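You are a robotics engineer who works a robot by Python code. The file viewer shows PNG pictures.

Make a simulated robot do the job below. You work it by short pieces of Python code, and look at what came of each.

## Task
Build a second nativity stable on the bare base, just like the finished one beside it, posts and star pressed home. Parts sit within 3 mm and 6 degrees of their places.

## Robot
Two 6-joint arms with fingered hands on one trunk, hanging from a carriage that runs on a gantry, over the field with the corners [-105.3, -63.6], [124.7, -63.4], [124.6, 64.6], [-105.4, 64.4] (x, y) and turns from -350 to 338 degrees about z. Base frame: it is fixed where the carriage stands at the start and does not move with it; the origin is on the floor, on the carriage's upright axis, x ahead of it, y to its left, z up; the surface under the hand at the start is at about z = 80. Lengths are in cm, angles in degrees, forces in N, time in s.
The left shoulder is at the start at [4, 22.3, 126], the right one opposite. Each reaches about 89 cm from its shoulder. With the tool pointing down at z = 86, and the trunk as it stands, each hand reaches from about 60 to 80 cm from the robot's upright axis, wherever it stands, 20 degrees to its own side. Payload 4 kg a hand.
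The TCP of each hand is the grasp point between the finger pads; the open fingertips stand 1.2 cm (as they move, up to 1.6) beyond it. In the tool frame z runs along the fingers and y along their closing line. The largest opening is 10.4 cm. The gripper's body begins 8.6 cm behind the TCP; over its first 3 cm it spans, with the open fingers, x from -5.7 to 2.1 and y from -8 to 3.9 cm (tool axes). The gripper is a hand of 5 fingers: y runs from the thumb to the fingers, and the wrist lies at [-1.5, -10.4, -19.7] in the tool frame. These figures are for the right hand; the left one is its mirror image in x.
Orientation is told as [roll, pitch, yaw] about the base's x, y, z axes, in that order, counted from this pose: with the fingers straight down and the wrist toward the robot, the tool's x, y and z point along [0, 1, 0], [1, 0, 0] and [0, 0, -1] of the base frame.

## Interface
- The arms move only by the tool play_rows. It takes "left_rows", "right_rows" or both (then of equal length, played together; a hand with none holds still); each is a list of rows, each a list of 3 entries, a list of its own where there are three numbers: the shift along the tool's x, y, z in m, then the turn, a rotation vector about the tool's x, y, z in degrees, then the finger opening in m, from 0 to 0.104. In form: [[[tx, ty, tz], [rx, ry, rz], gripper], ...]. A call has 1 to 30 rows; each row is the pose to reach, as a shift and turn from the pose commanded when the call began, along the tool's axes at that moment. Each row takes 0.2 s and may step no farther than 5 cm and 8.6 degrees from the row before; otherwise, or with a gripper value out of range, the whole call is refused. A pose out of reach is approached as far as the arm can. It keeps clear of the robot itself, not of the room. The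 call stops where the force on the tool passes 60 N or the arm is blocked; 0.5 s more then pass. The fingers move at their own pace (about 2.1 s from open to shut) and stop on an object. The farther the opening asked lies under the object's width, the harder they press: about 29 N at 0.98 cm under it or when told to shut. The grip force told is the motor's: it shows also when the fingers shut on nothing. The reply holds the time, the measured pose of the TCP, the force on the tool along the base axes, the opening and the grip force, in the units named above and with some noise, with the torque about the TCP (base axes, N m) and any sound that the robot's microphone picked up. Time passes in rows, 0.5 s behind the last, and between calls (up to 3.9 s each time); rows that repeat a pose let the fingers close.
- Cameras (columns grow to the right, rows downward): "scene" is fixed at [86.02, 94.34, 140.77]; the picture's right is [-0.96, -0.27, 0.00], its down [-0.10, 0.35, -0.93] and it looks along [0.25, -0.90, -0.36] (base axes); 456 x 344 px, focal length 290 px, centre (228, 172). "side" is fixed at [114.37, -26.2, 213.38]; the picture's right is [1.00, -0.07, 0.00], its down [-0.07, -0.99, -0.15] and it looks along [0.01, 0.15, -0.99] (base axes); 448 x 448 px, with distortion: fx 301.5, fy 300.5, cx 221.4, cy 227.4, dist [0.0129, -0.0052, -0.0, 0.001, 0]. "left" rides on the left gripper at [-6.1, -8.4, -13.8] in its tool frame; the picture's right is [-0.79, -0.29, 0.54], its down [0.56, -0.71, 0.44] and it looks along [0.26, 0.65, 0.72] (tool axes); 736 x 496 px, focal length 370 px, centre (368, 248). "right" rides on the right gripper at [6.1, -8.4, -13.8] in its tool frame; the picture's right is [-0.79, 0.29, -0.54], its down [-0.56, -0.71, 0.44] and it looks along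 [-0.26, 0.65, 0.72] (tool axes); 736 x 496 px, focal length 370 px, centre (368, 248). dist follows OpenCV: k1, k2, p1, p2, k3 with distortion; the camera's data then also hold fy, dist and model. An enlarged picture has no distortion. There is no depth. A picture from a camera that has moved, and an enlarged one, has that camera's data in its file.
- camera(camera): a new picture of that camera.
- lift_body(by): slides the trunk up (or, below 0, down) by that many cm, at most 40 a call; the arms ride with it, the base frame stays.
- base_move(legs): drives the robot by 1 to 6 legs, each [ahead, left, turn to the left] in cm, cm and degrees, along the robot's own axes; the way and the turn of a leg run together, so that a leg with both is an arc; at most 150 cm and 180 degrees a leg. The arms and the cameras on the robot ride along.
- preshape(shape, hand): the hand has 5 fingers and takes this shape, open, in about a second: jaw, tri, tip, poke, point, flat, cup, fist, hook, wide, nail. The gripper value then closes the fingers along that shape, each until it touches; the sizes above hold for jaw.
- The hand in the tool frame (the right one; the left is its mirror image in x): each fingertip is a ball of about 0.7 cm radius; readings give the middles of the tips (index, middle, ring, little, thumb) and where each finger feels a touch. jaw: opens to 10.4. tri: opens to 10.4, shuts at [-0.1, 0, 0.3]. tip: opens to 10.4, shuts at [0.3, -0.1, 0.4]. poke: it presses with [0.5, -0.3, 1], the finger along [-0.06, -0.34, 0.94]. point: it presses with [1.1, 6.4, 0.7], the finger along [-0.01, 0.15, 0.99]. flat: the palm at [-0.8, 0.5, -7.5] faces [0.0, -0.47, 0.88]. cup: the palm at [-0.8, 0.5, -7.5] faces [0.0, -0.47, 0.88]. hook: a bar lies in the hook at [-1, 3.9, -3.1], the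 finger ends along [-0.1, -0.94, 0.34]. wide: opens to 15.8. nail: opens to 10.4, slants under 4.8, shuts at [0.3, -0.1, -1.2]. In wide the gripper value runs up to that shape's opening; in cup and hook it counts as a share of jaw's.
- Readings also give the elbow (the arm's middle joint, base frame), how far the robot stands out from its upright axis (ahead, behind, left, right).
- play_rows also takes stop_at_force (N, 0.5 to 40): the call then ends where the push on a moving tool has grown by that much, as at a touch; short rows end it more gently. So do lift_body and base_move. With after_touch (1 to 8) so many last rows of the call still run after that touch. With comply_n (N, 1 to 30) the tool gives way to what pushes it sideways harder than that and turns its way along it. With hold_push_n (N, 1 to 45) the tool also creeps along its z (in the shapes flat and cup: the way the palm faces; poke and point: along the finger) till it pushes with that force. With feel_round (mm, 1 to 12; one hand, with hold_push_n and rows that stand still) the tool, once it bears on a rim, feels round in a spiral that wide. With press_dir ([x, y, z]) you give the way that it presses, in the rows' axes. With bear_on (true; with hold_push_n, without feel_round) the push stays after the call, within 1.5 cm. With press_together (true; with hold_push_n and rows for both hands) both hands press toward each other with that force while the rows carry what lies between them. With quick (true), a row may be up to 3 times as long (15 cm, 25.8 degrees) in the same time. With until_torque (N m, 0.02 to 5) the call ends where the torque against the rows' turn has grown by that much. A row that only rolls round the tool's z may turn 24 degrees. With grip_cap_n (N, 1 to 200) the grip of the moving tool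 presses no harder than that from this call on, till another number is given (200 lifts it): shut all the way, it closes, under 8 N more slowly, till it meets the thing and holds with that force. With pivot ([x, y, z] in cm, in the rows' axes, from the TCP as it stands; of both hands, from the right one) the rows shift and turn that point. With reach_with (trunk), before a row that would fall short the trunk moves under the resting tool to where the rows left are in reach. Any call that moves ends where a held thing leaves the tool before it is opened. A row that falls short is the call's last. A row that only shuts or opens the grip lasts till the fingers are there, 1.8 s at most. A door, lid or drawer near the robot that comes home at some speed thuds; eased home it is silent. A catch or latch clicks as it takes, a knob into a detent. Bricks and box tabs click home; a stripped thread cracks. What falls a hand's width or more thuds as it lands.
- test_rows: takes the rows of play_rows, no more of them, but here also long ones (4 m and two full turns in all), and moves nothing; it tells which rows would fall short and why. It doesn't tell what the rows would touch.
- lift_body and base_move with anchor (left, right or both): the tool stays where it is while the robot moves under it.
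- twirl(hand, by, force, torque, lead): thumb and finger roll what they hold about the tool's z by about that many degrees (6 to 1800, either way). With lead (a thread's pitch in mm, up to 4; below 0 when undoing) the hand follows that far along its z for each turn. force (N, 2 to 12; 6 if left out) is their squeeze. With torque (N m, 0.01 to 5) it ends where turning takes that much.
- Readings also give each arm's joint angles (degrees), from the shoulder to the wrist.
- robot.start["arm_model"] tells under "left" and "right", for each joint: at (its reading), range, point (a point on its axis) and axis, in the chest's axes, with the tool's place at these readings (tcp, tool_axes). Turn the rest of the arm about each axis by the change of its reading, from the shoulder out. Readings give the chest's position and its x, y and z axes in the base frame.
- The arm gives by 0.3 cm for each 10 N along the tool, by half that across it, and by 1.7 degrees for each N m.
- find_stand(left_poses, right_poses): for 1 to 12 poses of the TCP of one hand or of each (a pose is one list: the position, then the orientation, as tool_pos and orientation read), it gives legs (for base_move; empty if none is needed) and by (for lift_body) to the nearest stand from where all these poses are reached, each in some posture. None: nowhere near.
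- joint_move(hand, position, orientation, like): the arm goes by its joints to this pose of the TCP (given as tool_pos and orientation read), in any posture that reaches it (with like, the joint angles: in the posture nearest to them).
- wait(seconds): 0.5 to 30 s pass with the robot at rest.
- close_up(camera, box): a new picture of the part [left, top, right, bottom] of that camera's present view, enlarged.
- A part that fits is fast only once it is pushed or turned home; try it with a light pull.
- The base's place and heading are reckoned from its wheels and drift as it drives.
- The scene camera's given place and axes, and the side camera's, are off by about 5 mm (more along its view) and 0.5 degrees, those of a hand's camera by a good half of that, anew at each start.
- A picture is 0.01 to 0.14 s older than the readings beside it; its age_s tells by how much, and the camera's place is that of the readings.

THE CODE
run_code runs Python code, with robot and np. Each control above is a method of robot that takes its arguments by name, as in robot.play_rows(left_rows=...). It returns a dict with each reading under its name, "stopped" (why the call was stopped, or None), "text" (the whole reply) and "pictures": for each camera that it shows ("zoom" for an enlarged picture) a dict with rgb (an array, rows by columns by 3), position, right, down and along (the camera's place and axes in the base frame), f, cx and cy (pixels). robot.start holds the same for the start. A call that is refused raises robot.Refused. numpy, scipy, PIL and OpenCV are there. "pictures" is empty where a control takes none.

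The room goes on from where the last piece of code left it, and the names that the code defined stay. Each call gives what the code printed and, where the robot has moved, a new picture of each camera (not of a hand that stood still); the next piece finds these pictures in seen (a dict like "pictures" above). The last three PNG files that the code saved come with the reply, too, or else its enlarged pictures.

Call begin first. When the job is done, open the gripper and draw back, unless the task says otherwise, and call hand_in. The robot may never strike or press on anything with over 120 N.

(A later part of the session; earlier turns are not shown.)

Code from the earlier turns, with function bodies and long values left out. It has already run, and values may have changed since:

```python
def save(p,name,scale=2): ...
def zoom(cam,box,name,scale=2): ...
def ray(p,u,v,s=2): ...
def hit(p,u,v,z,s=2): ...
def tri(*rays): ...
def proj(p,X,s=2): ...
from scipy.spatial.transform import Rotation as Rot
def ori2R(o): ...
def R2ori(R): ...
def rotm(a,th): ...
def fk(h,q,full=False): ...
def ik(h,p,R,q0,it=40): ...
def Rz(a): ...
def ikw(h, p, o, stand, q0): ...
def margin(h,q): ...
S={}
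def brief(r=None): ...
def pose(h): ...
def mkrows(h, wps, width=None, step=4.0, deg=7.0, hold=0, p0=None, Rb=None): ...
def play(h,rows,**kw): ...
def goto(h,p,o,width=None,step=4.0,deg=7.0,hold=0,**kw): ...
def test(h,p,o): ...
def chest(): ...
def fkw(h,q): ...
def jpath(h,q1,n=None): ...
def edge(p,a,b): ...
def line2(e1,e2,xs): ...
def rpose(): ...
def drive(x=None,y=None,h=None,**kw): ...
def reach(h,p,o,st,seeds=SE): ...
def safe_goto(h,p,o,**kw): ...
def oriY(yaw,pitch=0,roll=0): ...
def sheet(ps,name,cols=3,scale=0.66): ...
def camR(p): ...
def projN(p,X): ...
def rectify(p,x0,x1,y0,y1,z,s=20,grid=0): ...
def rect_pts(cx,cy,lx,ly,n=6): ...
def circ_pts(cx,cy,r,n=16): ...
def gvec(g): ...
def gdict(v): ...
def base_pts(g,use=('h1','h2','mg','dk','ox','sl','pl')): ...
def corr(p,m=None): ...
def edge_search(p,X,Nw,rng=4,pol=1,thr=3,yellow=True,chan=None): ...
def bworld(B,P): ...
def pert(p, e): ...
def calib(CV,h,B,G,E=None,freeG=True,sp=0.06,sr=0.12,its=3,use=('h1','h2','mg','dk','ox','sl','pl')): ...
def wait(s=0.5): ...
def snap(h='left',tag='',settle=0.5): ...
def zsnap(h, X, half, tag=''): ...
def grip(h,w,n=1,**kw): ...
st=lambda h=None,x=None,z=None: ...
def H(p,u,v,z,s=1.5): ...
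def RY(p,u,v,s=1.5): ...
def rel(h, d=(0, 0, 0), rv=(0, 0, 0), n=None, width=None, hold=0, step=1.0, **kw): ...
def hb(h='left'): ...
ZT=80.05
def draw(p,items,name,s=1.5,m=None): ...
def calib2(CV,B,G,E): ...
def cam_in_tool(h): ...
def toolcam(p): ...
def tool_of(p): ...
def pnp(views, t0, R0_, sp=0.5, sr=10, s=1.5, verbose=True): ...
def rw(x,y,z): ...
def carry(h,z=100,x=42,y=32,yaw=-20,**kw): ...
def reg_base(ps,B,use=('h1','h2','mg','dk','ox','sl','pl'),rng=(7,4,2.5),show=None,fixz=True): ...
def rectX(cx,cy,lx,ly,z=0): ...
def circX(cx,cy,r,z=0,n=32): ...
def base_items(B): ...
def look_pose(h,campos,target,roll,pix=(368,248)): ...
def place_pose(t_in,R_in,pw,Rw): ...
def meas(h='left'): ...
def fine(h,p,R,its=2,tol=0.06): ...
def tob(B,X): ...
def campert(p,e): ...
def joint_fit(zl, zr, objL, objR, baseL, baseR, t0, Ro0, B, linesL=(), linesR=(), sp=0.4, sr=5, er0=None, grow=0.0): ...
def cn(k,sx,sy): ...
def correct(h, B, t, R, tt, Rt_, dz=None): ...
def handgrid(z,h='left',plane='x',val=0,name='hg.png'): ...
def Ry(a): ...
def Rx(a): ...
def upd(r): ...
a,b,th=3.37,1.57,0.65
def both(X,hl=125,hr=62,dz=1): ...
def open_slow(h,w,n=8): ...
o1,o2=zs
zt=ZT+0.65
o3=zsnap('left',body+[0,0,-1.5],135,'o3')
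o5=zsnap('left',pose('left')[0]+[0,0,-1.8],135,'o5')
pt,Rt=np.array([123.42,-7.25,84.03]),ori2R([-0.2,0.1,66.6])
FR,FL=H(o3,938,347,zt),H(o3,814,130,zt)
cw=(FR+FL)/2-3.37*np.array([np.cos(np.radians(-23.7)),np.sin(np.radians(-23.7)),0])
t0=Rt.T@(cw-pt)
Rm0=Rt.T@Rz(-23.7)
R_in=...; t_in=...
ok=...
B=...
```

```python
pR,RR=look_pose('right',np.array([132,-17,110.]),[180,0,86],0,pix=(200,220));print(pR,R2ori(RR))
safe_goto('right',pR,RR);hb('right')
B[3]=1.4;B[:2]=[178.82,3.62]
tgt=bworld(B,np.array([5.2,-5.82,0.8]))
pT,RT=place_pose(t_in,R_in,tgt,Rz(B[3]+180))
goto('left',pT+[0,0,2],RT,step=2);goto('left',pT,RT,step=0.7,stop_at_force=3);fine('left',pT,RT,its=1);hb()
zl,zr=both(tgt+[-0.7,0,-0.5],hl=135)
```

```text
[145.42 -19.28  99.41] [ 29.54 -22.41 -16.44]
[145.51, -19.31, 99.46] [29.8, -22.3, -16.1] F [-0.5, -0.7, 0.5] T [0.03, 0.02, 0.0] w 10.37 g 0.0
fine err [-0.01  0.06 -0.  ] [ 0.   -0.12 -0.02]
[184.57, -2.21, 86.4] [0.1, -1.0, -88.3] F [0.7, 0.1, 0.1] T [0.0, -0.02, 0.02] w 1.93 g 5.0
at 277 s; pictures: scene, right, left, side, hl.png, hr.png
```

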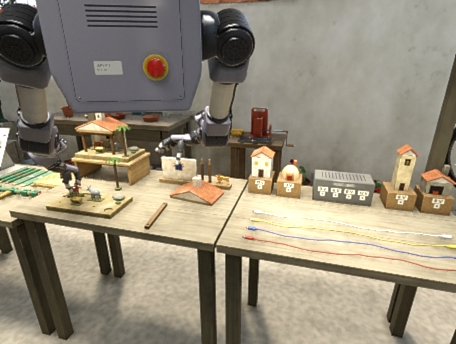

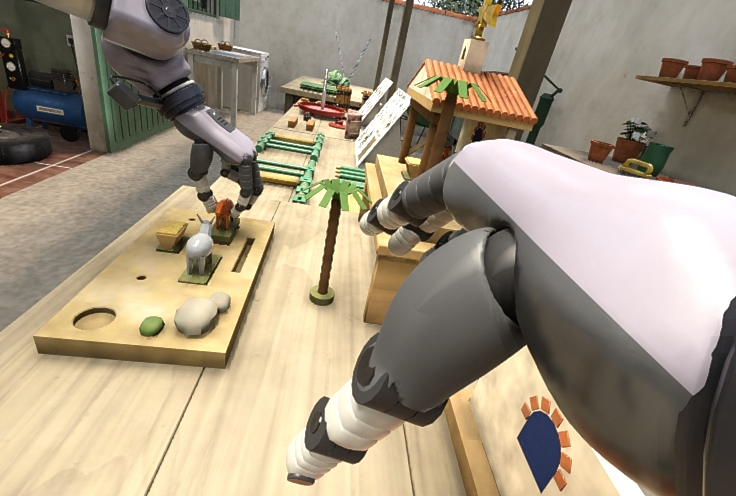

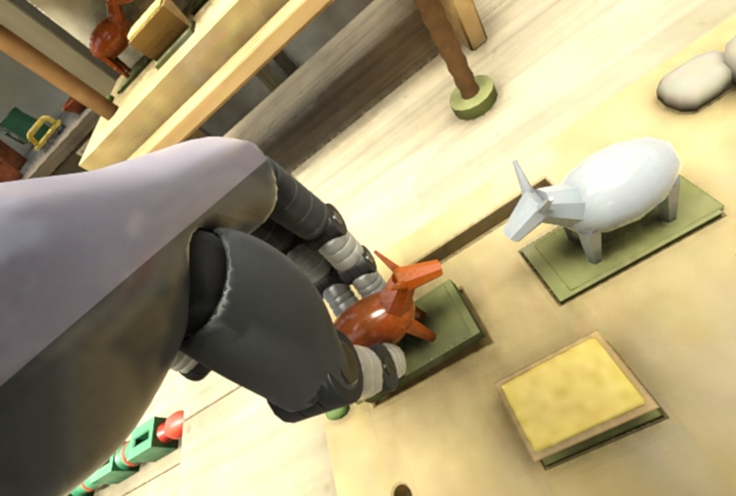

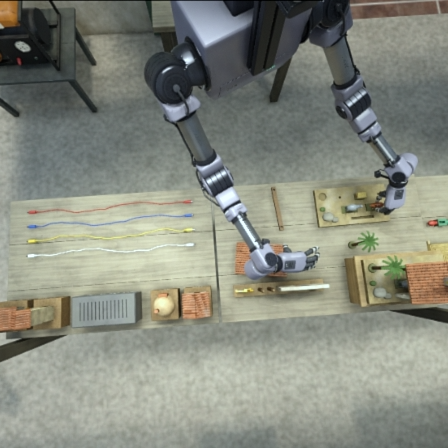

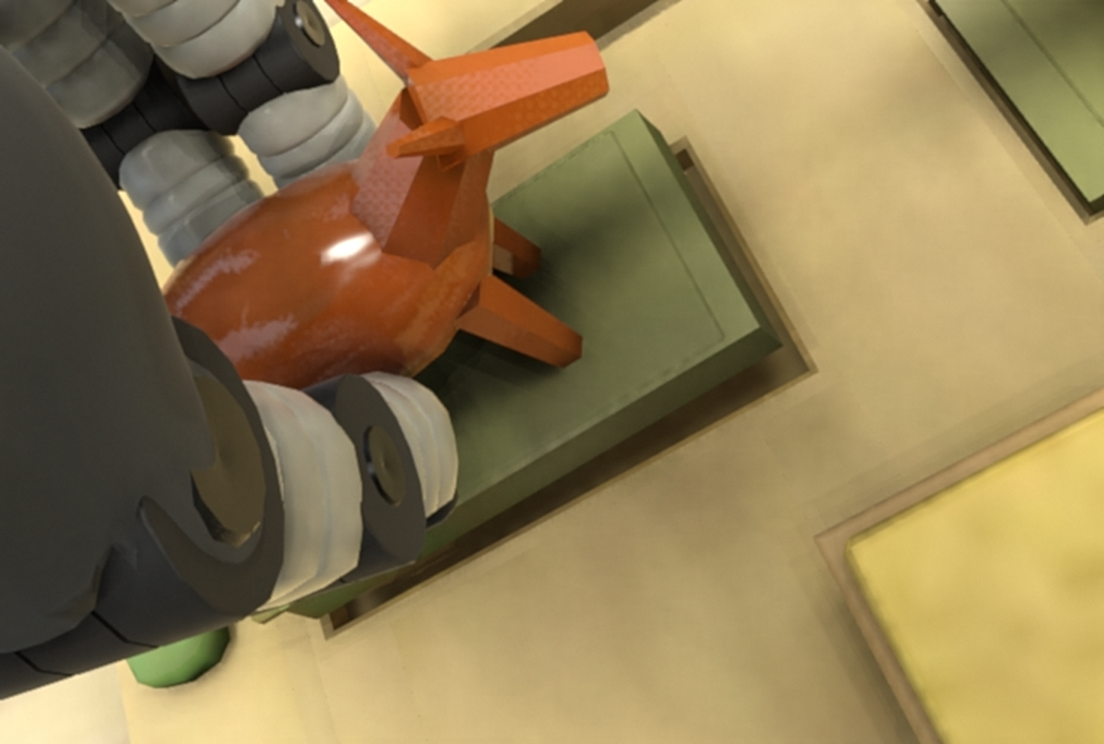

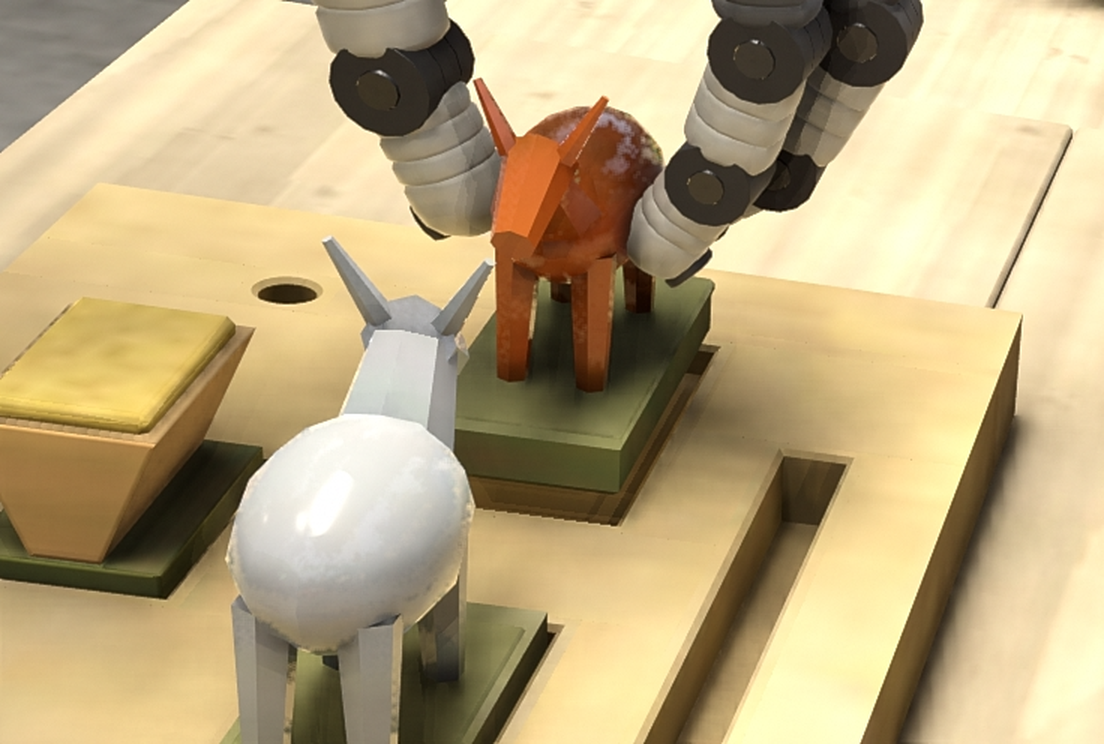

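```python
t,R,x=joint_fit(zl,zr,
 [((a,-b,0),(782,345)),((a,-b,th),(761,325)),((a,b,th),(637,109)),((a,b,0),(661,131)),((-a,-b,0),(318,617))],
 [((a,b,0),(620,492)),((a,b,th),(620,450)),((-a,b,0),(710,328))],
 [(cn('ox',-1,-1),(686,136)),(cn('ox',-1,1),(818,372)),(cn('ox',1,1),(327,640)),(cn('dk',1,1),(1087,225))],
 [(cn('ox',-1,-1),(619,526)),(cn('ox',1,-1),(720,346)),(cn('sl',1,1),(779,449)),(cn('sl',1,-1),(853,457)),(cn('dk',1,-1),(564,624)),(cn('mg',-1,-1),(165,600)),((8.63,0,0),(287,290))],
 np.array([5.2,-5.82,0.8]),Rz(180),B,linesR=[((a,b,0),(a,-b,0),(470,477))])
```

```text
res [-1. -3.  1.  2.  0.  3. -3. -0.  2. -3.  0. -3.  4. -0. -1.  3. -2.  3. -2. -2. -1.  5. -1. -1.  0.  1.  2.  0.  3. -1. -1.  1.  0. -0.  2. -0. -2.
 -0. -3.]
camL [ 0.14  0.25  0.13 -0.08  0.01 -0.02] camR [ 0.17  0.37  0.23  0.19 -0.25  0.14]
obj [ 5.19 -5.88  0.47] rot [-1.05  0.92  1.1 ] sd [0.02 0.02 0.03 0.63 0.32 0.22]
at 277 s; pictures: none, as the robot has not moved
```

```python
correct('left',B,t,R,[5.2,-5.82,0],Rz(180),dz=0);hb()
r=rel('left',[0,0,-0.97],n=12,stop_at_force=2.5);hb();print(S.get('left_touch'))
zl,zr=both(tgt+[-0.7,0,-0.5],hl=135);hb()
```

```text
[184.46, -2.23, 86.49] [1.0, 0.2, -89.4] F [0.6, 0.1, -1.5] T [0.0, 0.02, 0.02] w 1.89 g 4.7
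STOPPED: stopped in row 10 (left hand): the force on the tool changed by as much as was asked; the commanded pose now lies on the row's line, as far along as the tool got
[184.43, -2.29, 85.66] [1.0, 0.2, -89.4] F [-1.1, 1.5, 0.3] T [0.0, -0.04, 0.02] w 1.93 g 5.3
[[-0.42, 0.96, 0.18], [0.86, 1.04, 0.19], None, None, [0.12, -1.32, 0.1]]
[184.56, -2.29, 85.77] [1.0, 0.2, -89.4] F [-1.9, 0.8, 1.2] T [0.02, -0.02, 0.02] w 1.93 g 4.6
at 281 s; pictures: scene, left, side, hl.png, hr.png
```

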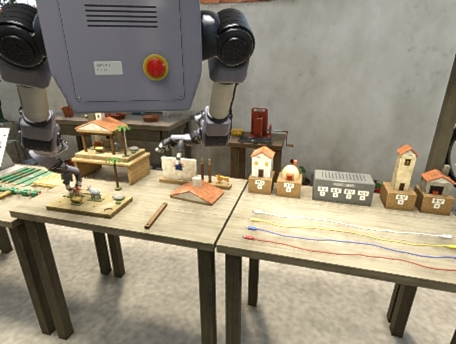

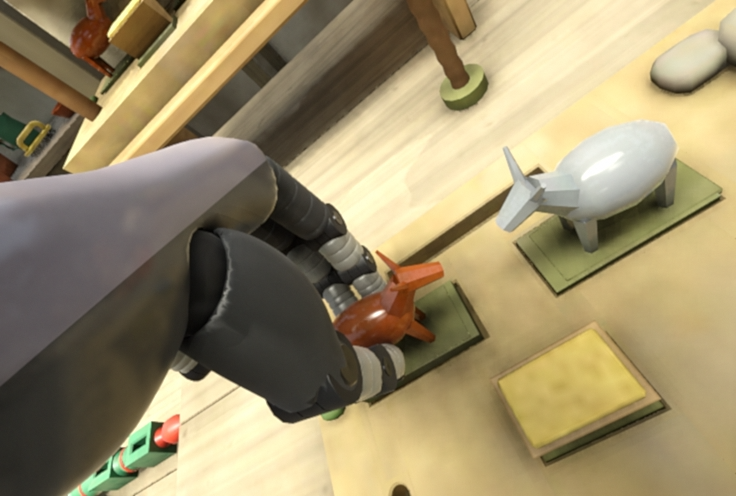

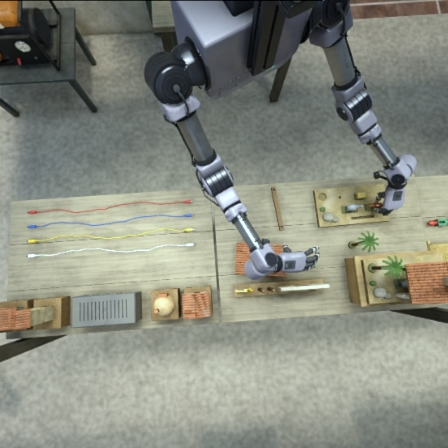

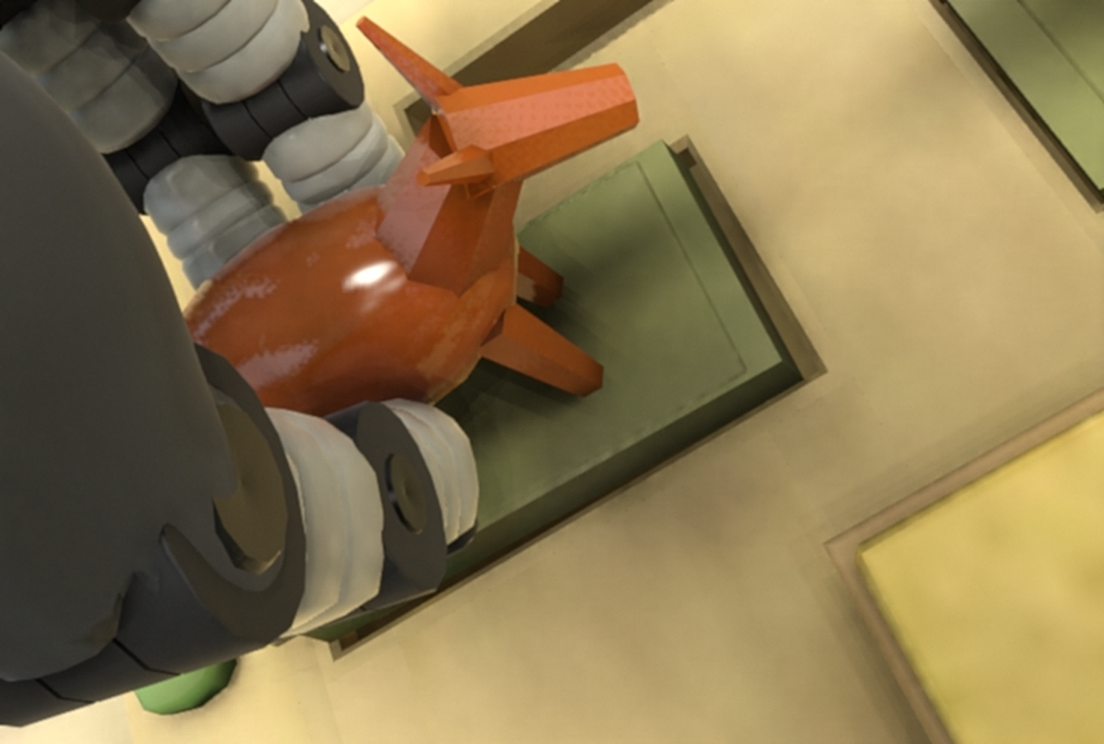

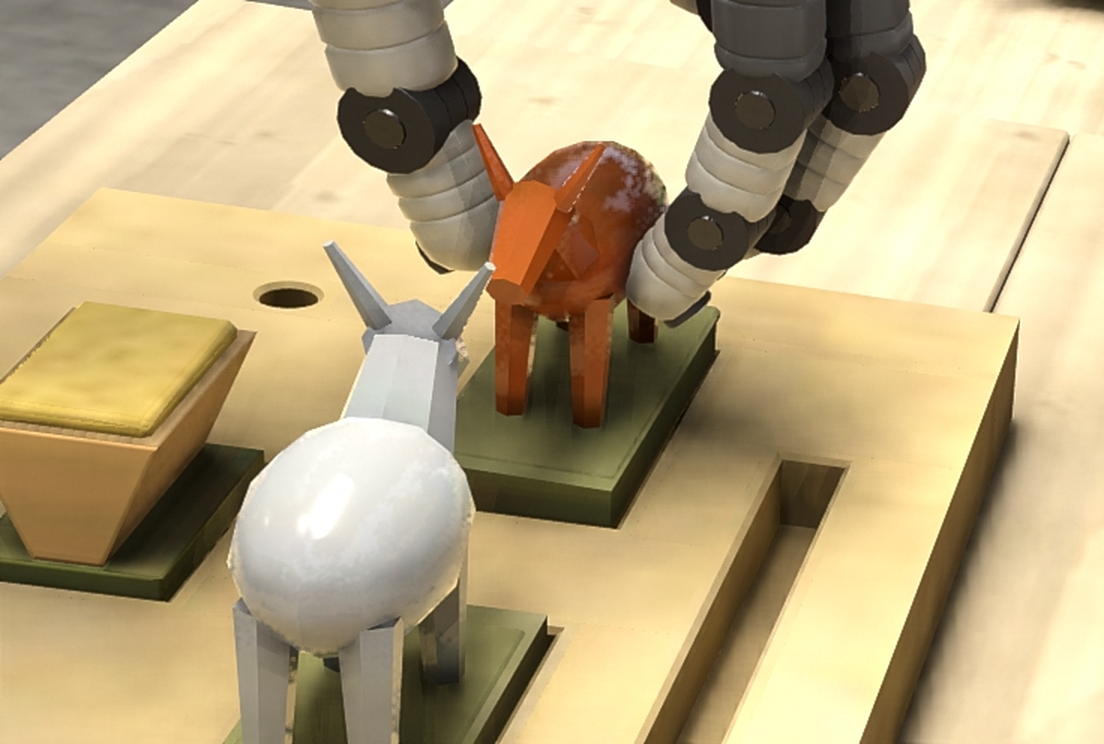

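```python
rel('left',[-0.14,0.1,0.02],[0,0,0.7]);hb()
r=rel('left',[0,0,-0.5],n=8,stop_at_force=2.5);hb()
zl,zr=both(tgt+[-0.7,0,-0.5],hl=135);hb()
```

```text
[184.38, -2.2, 85.91] [1.0, 0.1, -88.9] F [0.6, 0.2, -0.5] T [0.04, -0.01, -0.01] w 1.92 g 5.0
[184.24, -2.33, 85.37] [1.0, 0.0, -88.9] F [0.2, -0.5, -0.1] T [0.02, 0.01, -0.01] w 1.74 g 5.4
[184.24, -2.31, 85.37] [1.0, 0.1, -88.9] F [0.0, -0.3, 0.7] T [0.0, -0.01, 0.03] w 1.74 g 5.3
at 284 s; pictures: scene, left, side, hl.png, hr.png
```

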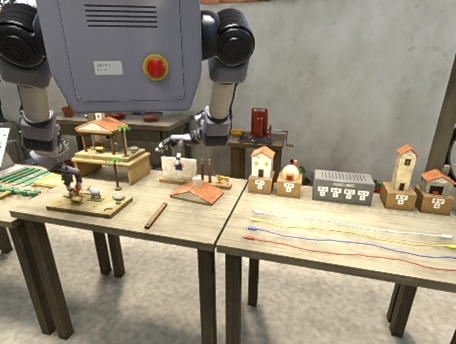

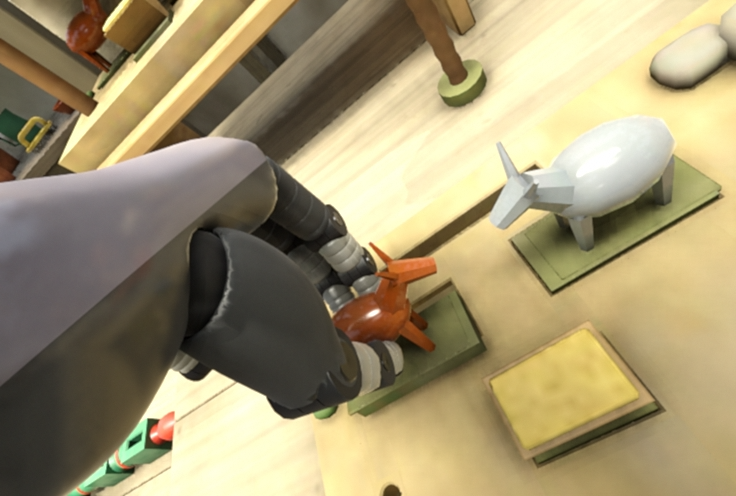

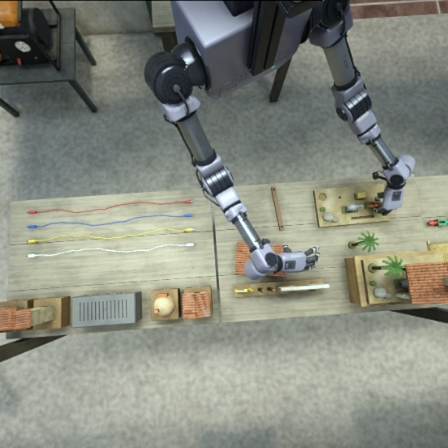

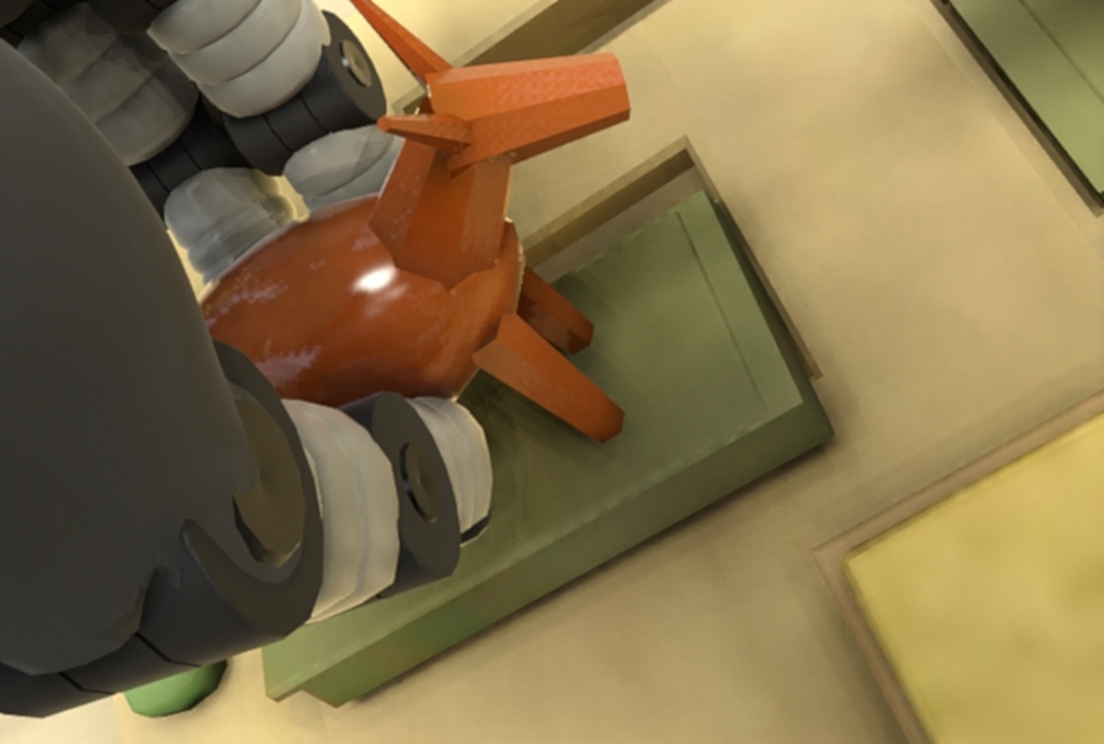

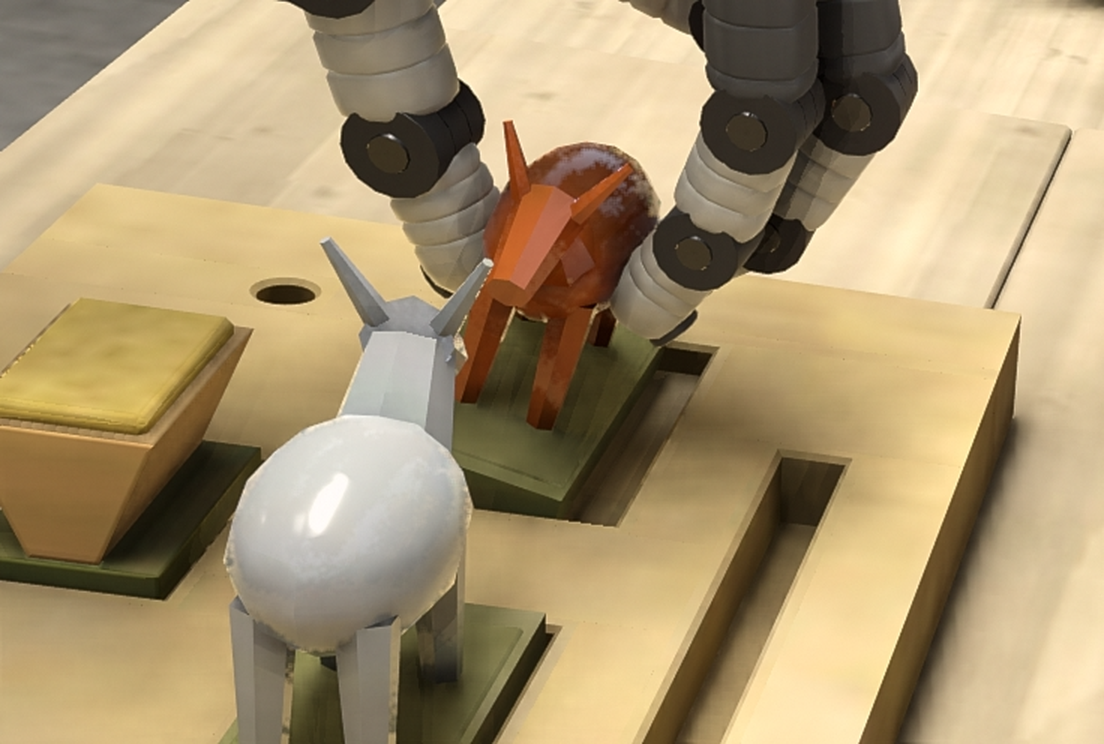

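```python
rel('left',[0,0,1.3],step=0.3);hb();print(S.get('left_touch'))
zl,zr=both(tgt+[-0.5,0.5,-0.3],hl=140);hb()
```

```text
[184.32, -2.23, 86.81] [1.0, 0.0, -88.8] F [0.8, 0.6, -1.5] T [0.01, 0.02, 0.0] w 1.64 g 4.9
[[-0.46, 0.88, 0.04], [0.94, 0.96, 0.26], None, None, [0.18, -1.3, -0.1]]
[184.3, -2.22, 86.78] [1.1, 0.2, -88.8] F [-0.3, -0.5, -0.1] T [-0.03, 0.0, -0.02] w 1.64 g 5.0
at 286 s; pictures: scene, left, side, hl.png, hr.png
```

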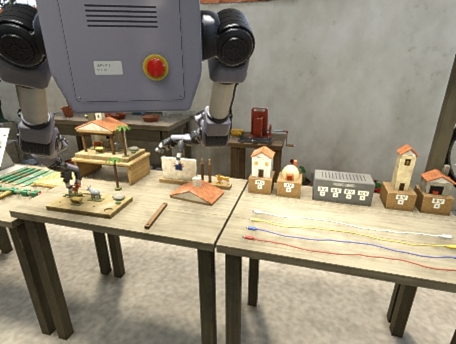

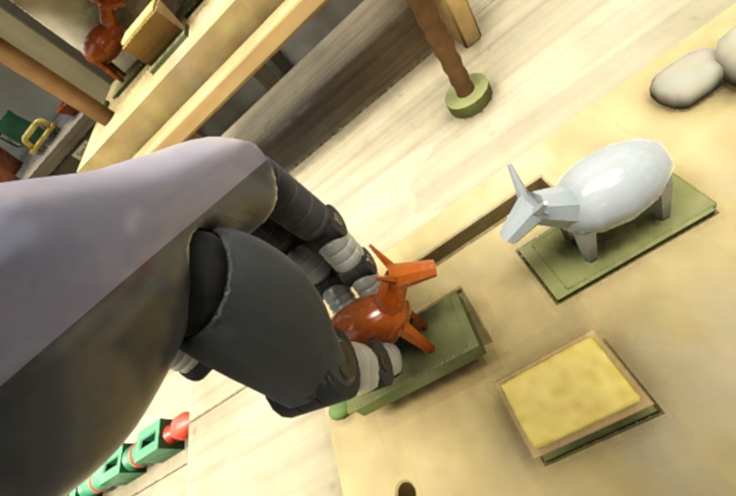

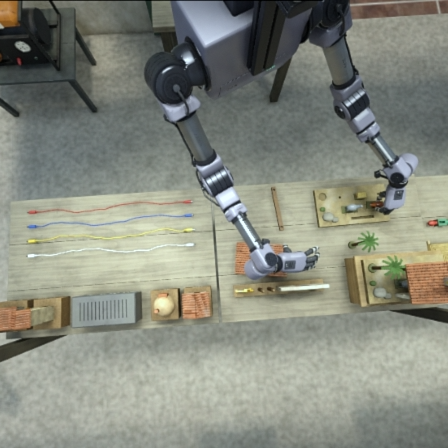

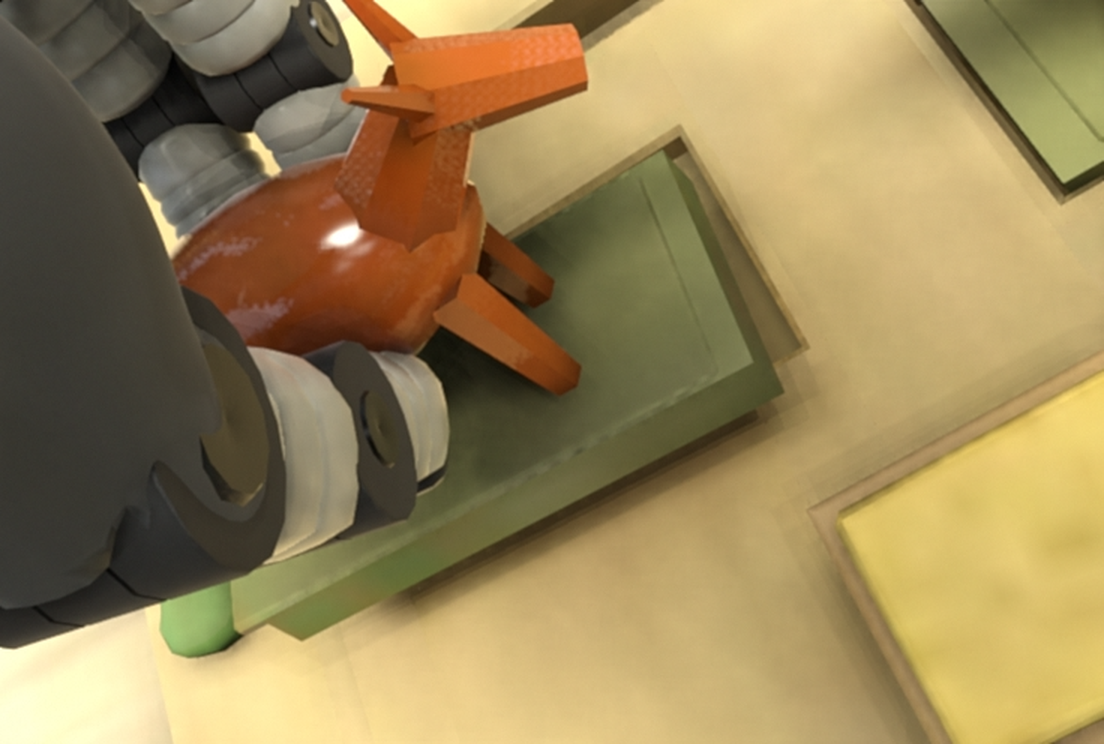

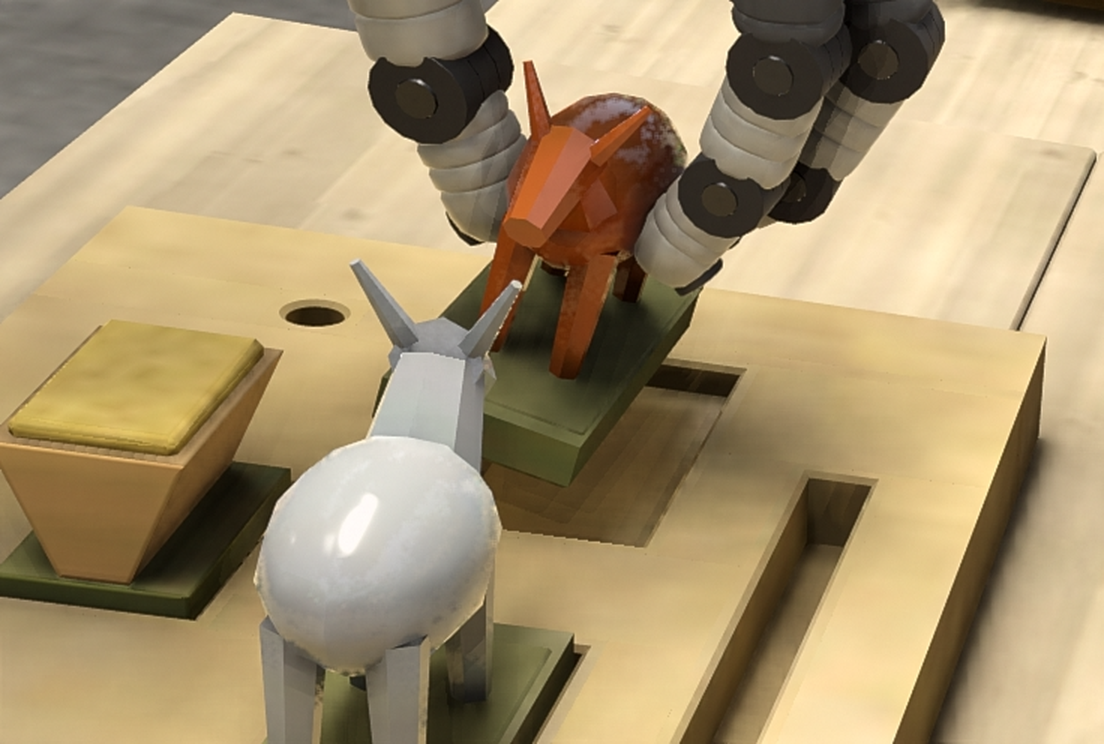

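```python
t,R,x=joint_fit(zl,zr,
 [((a,-b,0),(783,393)),((a,-b,th),(752,362)),((a,b,th),(664,151)),((a,b,0),(692,182)),((-a,-b,0),(301,639))],
 [((a,b,0),(567,487)),((a,b,th),(579,447)),((-a,b,0),(688,328)),((a,-b,0),(373,415)),((a,-b,th),(385,376))],
 [(cn('ox',-1,-1),(680,124)),(cn('ox',-1,1),(808,348)),(cn('dk',1,1),(1061,204))],
 [(cn('ox',-1,-1),(645,547)),(cn('ox',1,-1),(746,368)),(cn('sl',1,1),(805,471)),(cn('sl',1,-1),(878,479)),(cn('dk',1,-1),(591,645)),(cn('mg',-1,-1),(196,620)),((8.63,0,0),(314,312))],
 np.array([5.2,-5.0,1.2]),Rx(14)@Rz(180),B,sr=10,sp=1)
print(np.degrees(Rot.from_matrix(R@Rz(180).T).as_rotvec()))
```

```text
res [-2. -4.  1.  1.  1.  4. -2. -1.  1. -1. -1. -2.  4.  1. -1.  3. -1. -4. -3.  3. -1.  0.  1. -2. -2.  3.  1.  1.  1.  0.  2. -1. -1.  1.  1. -1.  1.
 -0. -1. -1.]
camL [0.19 0.11 0.31 0.06 0.11 0.12] camR [ 0.01  0.27  0.07  0.14 -0.05 -0.04]
obj [ 5.19 -4.9   1.23] rot [-0.42  1.33 -2.49] sd [0.02 0.02 0.03 0.46 0.31 0.22]
[13.58  1.02 -2.64]
at 286 s; pictures: none, as the robot has not moved
```

```python
correct('left',B,t,R,[5.12,-5.82,0],Rz(180),dz=0);hb()
rel('left',[0,0,-0.8],step=0.3);hb()
zl,zr=both(tgt+[-0.5,0,-0.6],hl=140);hb()
```

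```text
[184.2, -2.26, 86.99] [1.7, -13.3, -86.3] F [-1.2, -0.1, -1.0] T [-0.02, 0.0, -0.01] w 1.81 g 5.3
[184.34, -2.18, 86.03] [1.6, -13.2, -86.3] F [-0.3, -0.2, -0.8] T [0.01, 0.01, -0.05] w 1.81 g 4.7
[184.32, -2.17, 86.04] [1.7, -13.1, -86.3] F [-0.2, 0.1, -0.5] T [-0.01, -0.01, -0.02] w 1.81 g 5.4
at 288 s; pictures: scene, left, side, hl.png, hr.png
```

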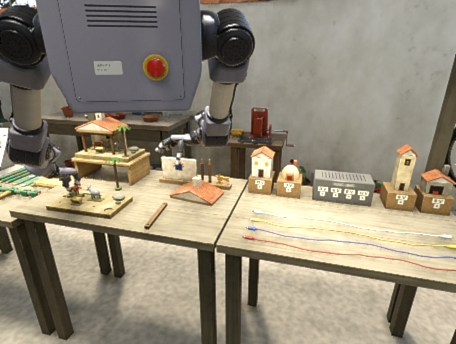

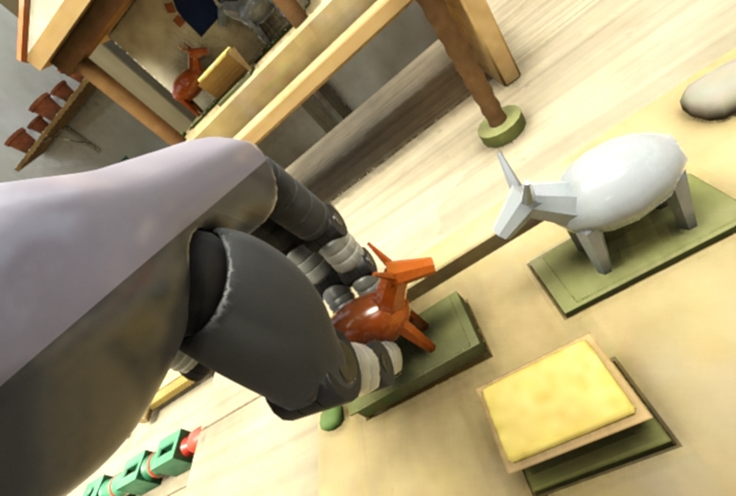

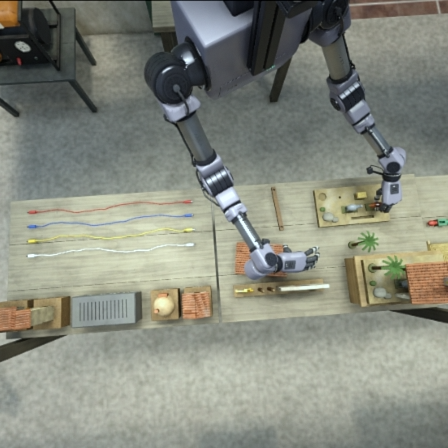

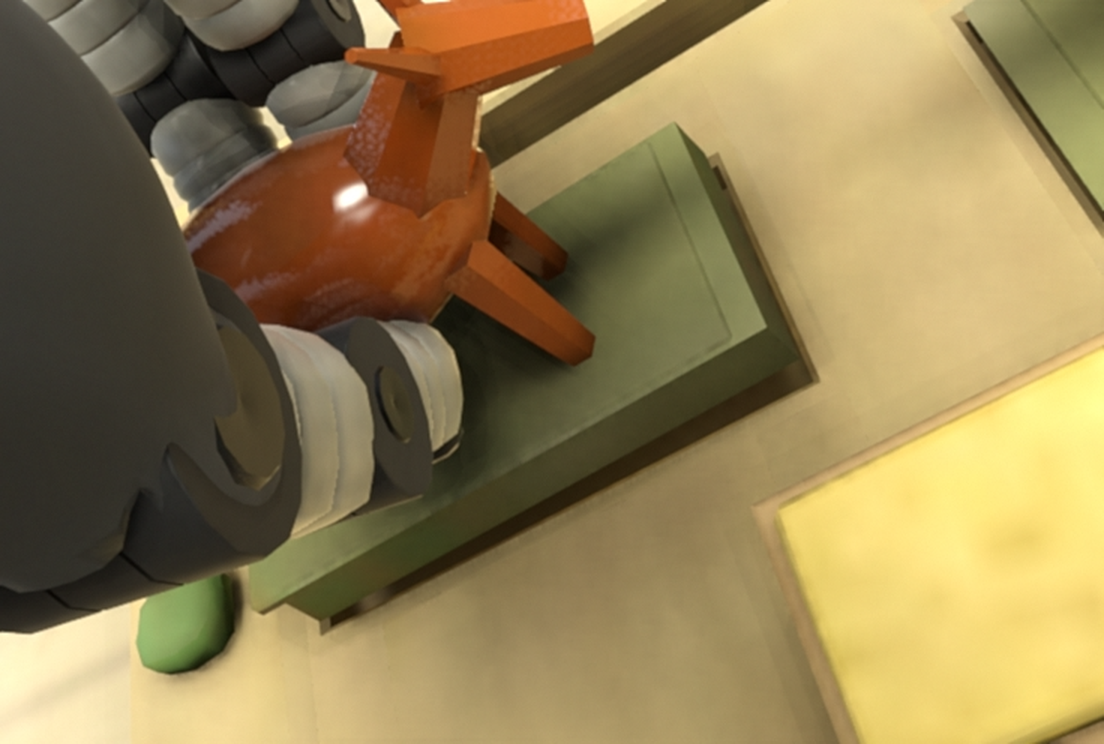

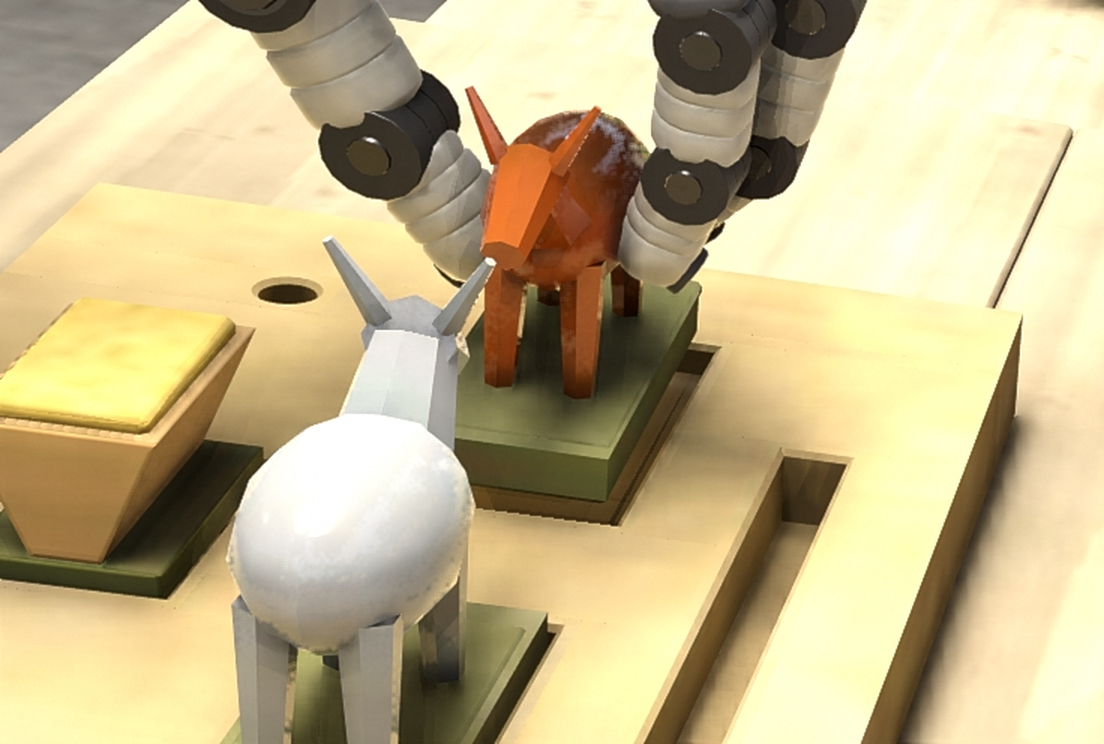

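```python
t,R,x=joint_fit(zl,zr,
 [((a,-b,0),(797,359)),((a,-b,th),(767,326)),((a,b,th),(675,122)),((a,b,0),(703,153)),((-a,-b,0),(320,621))],
 [((a,b,0),(606,501)),((a,b,th),(607,460)),((-a,b,0),(696,331))],
 [(cn('ox',-1,-1),(718,153)),(cn('ox',-1,1),(819,381)),(cn('ox',1,1),(322,635)),(cn('dk',1,-1),(952,17))],
 [(cn('ox',-1,-1),(619,526)),(cn('ox',1,-1),(720,346)),(cn('sl',1,1),(779,449)),(cn('sl',1,-1),(853,457)),(cn('dk',1,-1),(564,624)),(cn('mg',-1,-1),(167,599)),((8.63,0,0),(287,290))],
 np.array([5.2,-5.82,0.4]),Rz(180),B,linesR=[((a,b,0),(a,-b,0),(472,485))])
```

```text
res [-1. -4.  2.  3.  0.  5. -2. -0.  2. -4.  1. -3.  4.  1. -3.  2. -3.  0. -0. -2. -0.  4. -2. -0. -0.  1.  2.  0.  2. -1. -2.  1. -0. -0.  1.  1. -1.
 -0. -3.]
camL [ 0.13  0.12  0.16 -0.06 -0.13 -0.1 ] camR [ 0.23  0.28  0.1   0.12 -0.25  0.08]
obj [ 5.09 -5.68  0.41] rot [0.43 0.38 1.59] sd [0.02 0.02 0.02 0.53 0.3  0.23]
at 288 s; pictures: none, as the robot has not moved
```

```python
correct('left',B,t,R,[5.15,-5.80,0],Rz(180.2),dz=0);hb()
r=rel('left',[0,0,-0.65],n=10,stop_at_force=2);hb()
zl,zr=both(tgt+[-0.5,0,-0.6],hl=140);hb()
```

```text
[184.17, -2.31, 86.01] [2.4, -14.0, -87.8] F [0.1, 0.2, -1.9] T [-0.01, -0.03, 0.03] w 1.81 g 4.6
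[184.29, -2.41, 85.4] [2.3, -14.0, -87.8] F [-0.3, -0.1, 0.2] T [0.01, 0.01, -0.03] w 1.82 g 5.0
[184.29, -2.4, 85.4] [2.4, -14.0, -87.8] F [0.7, 0.3, -0.2] T [0.02, 0.01, -0.03] w 1.82 g 5.0
at 292 s; pictures: scene, left, side, hl.png, hr.png
```

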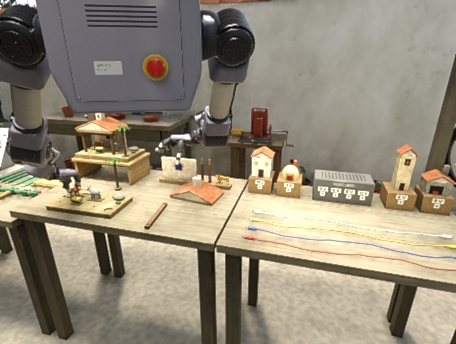

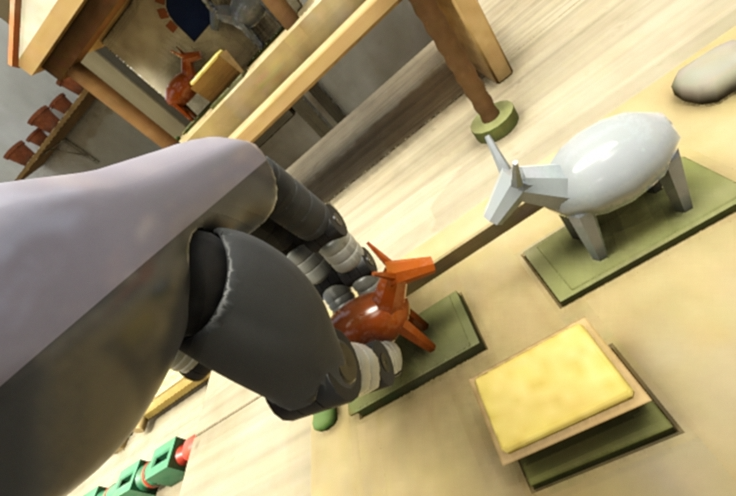

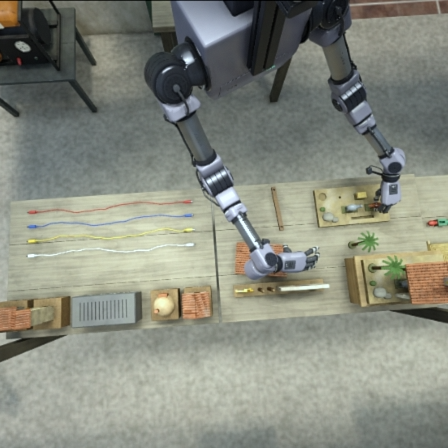

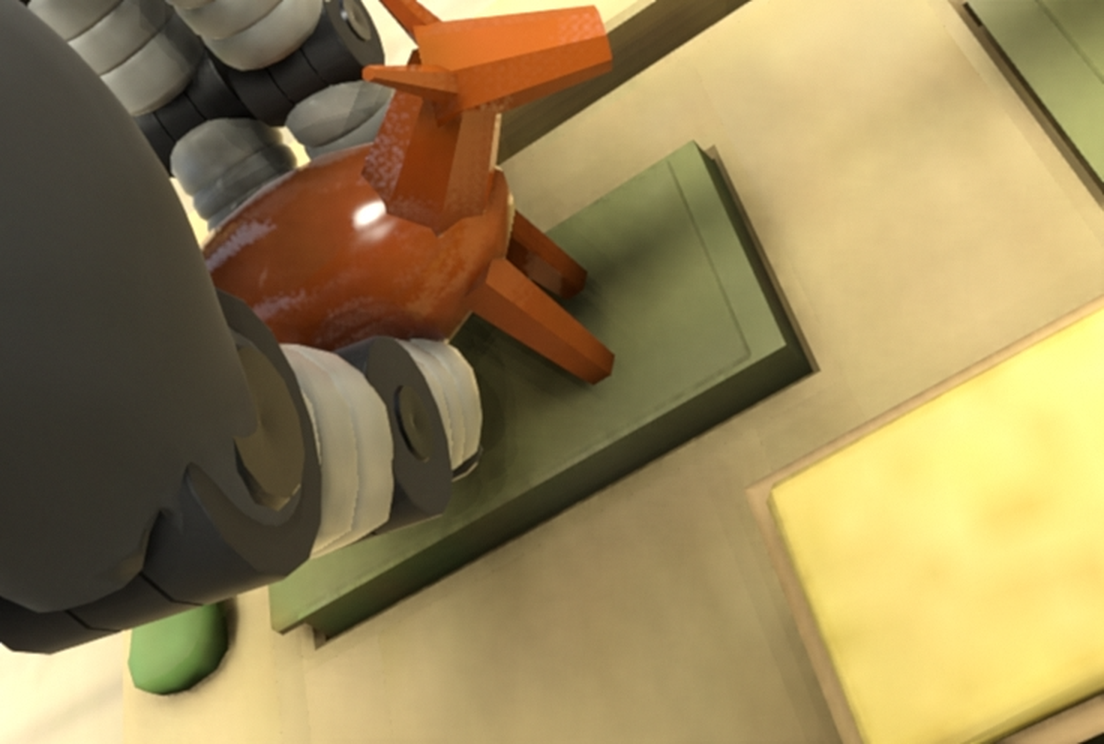

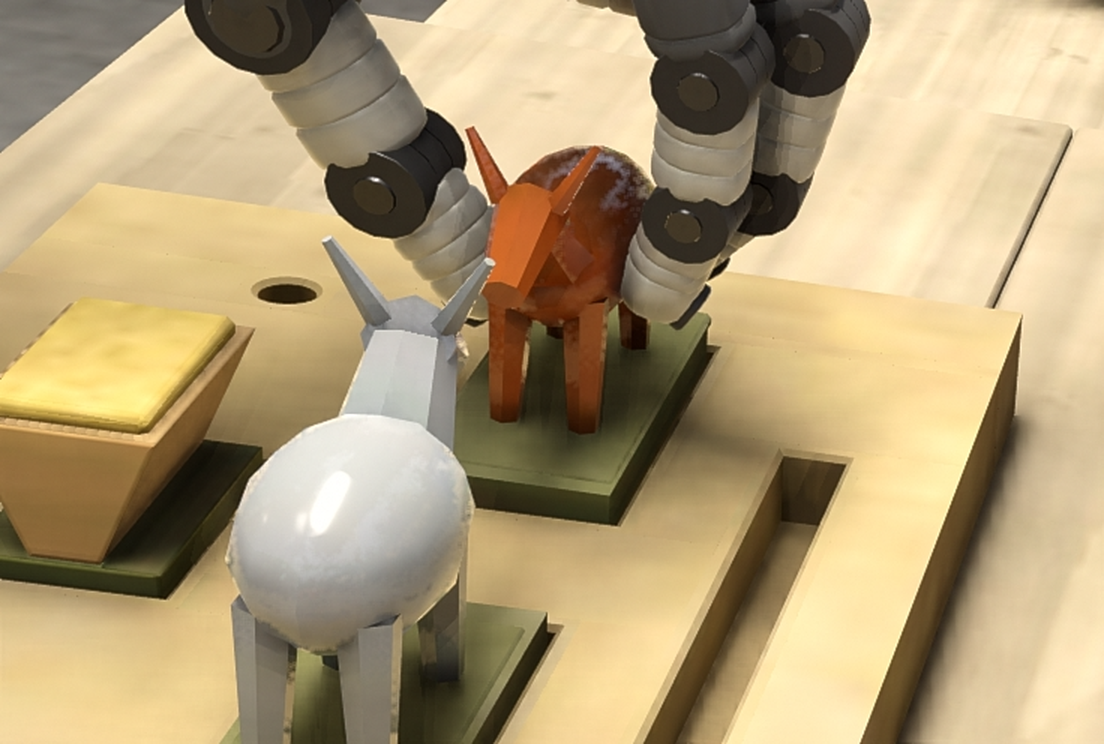

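```python
r=rel('left',[0,0,-0.2],n=4,stop_at_force=2);hb()
snap('right',settle=0);zr0=zsnap('right',tgt,62,'hr0')
open_slow('left',0.052);hb()
Rt=pose('left')[1]
rel('left',-Rt[:,2]*8,step=1)
safe_goto('left',[188,2,96],[0,0,-88])
zl,zr=both(tgt+[0,0,0]);hb()
```

```text
[184.26, -2.3, 85.13] [2.4, -14.0, -87.8] F [0.4, 0.3, -0.7] T [0.02, -0.01, -0.02] w 1.82 g 5.3
[184.25, -2.3, 85.14] [2.4, -14.0, -87.8] F [-0.3, -0.2, -0.2] T [-0.02, 0.01, -0.01] w 5.11 g 0.1
[187.86, 1.97, 95.96] [-0.4, 0.0, -87.8] F [0.5, -0.5, 0.4] T [0.01, 0.03, 0.02] w 5.13 g 0.1
at 301 s; pictures: scene, left, side, hr0.png, hl.png, hr.png
```

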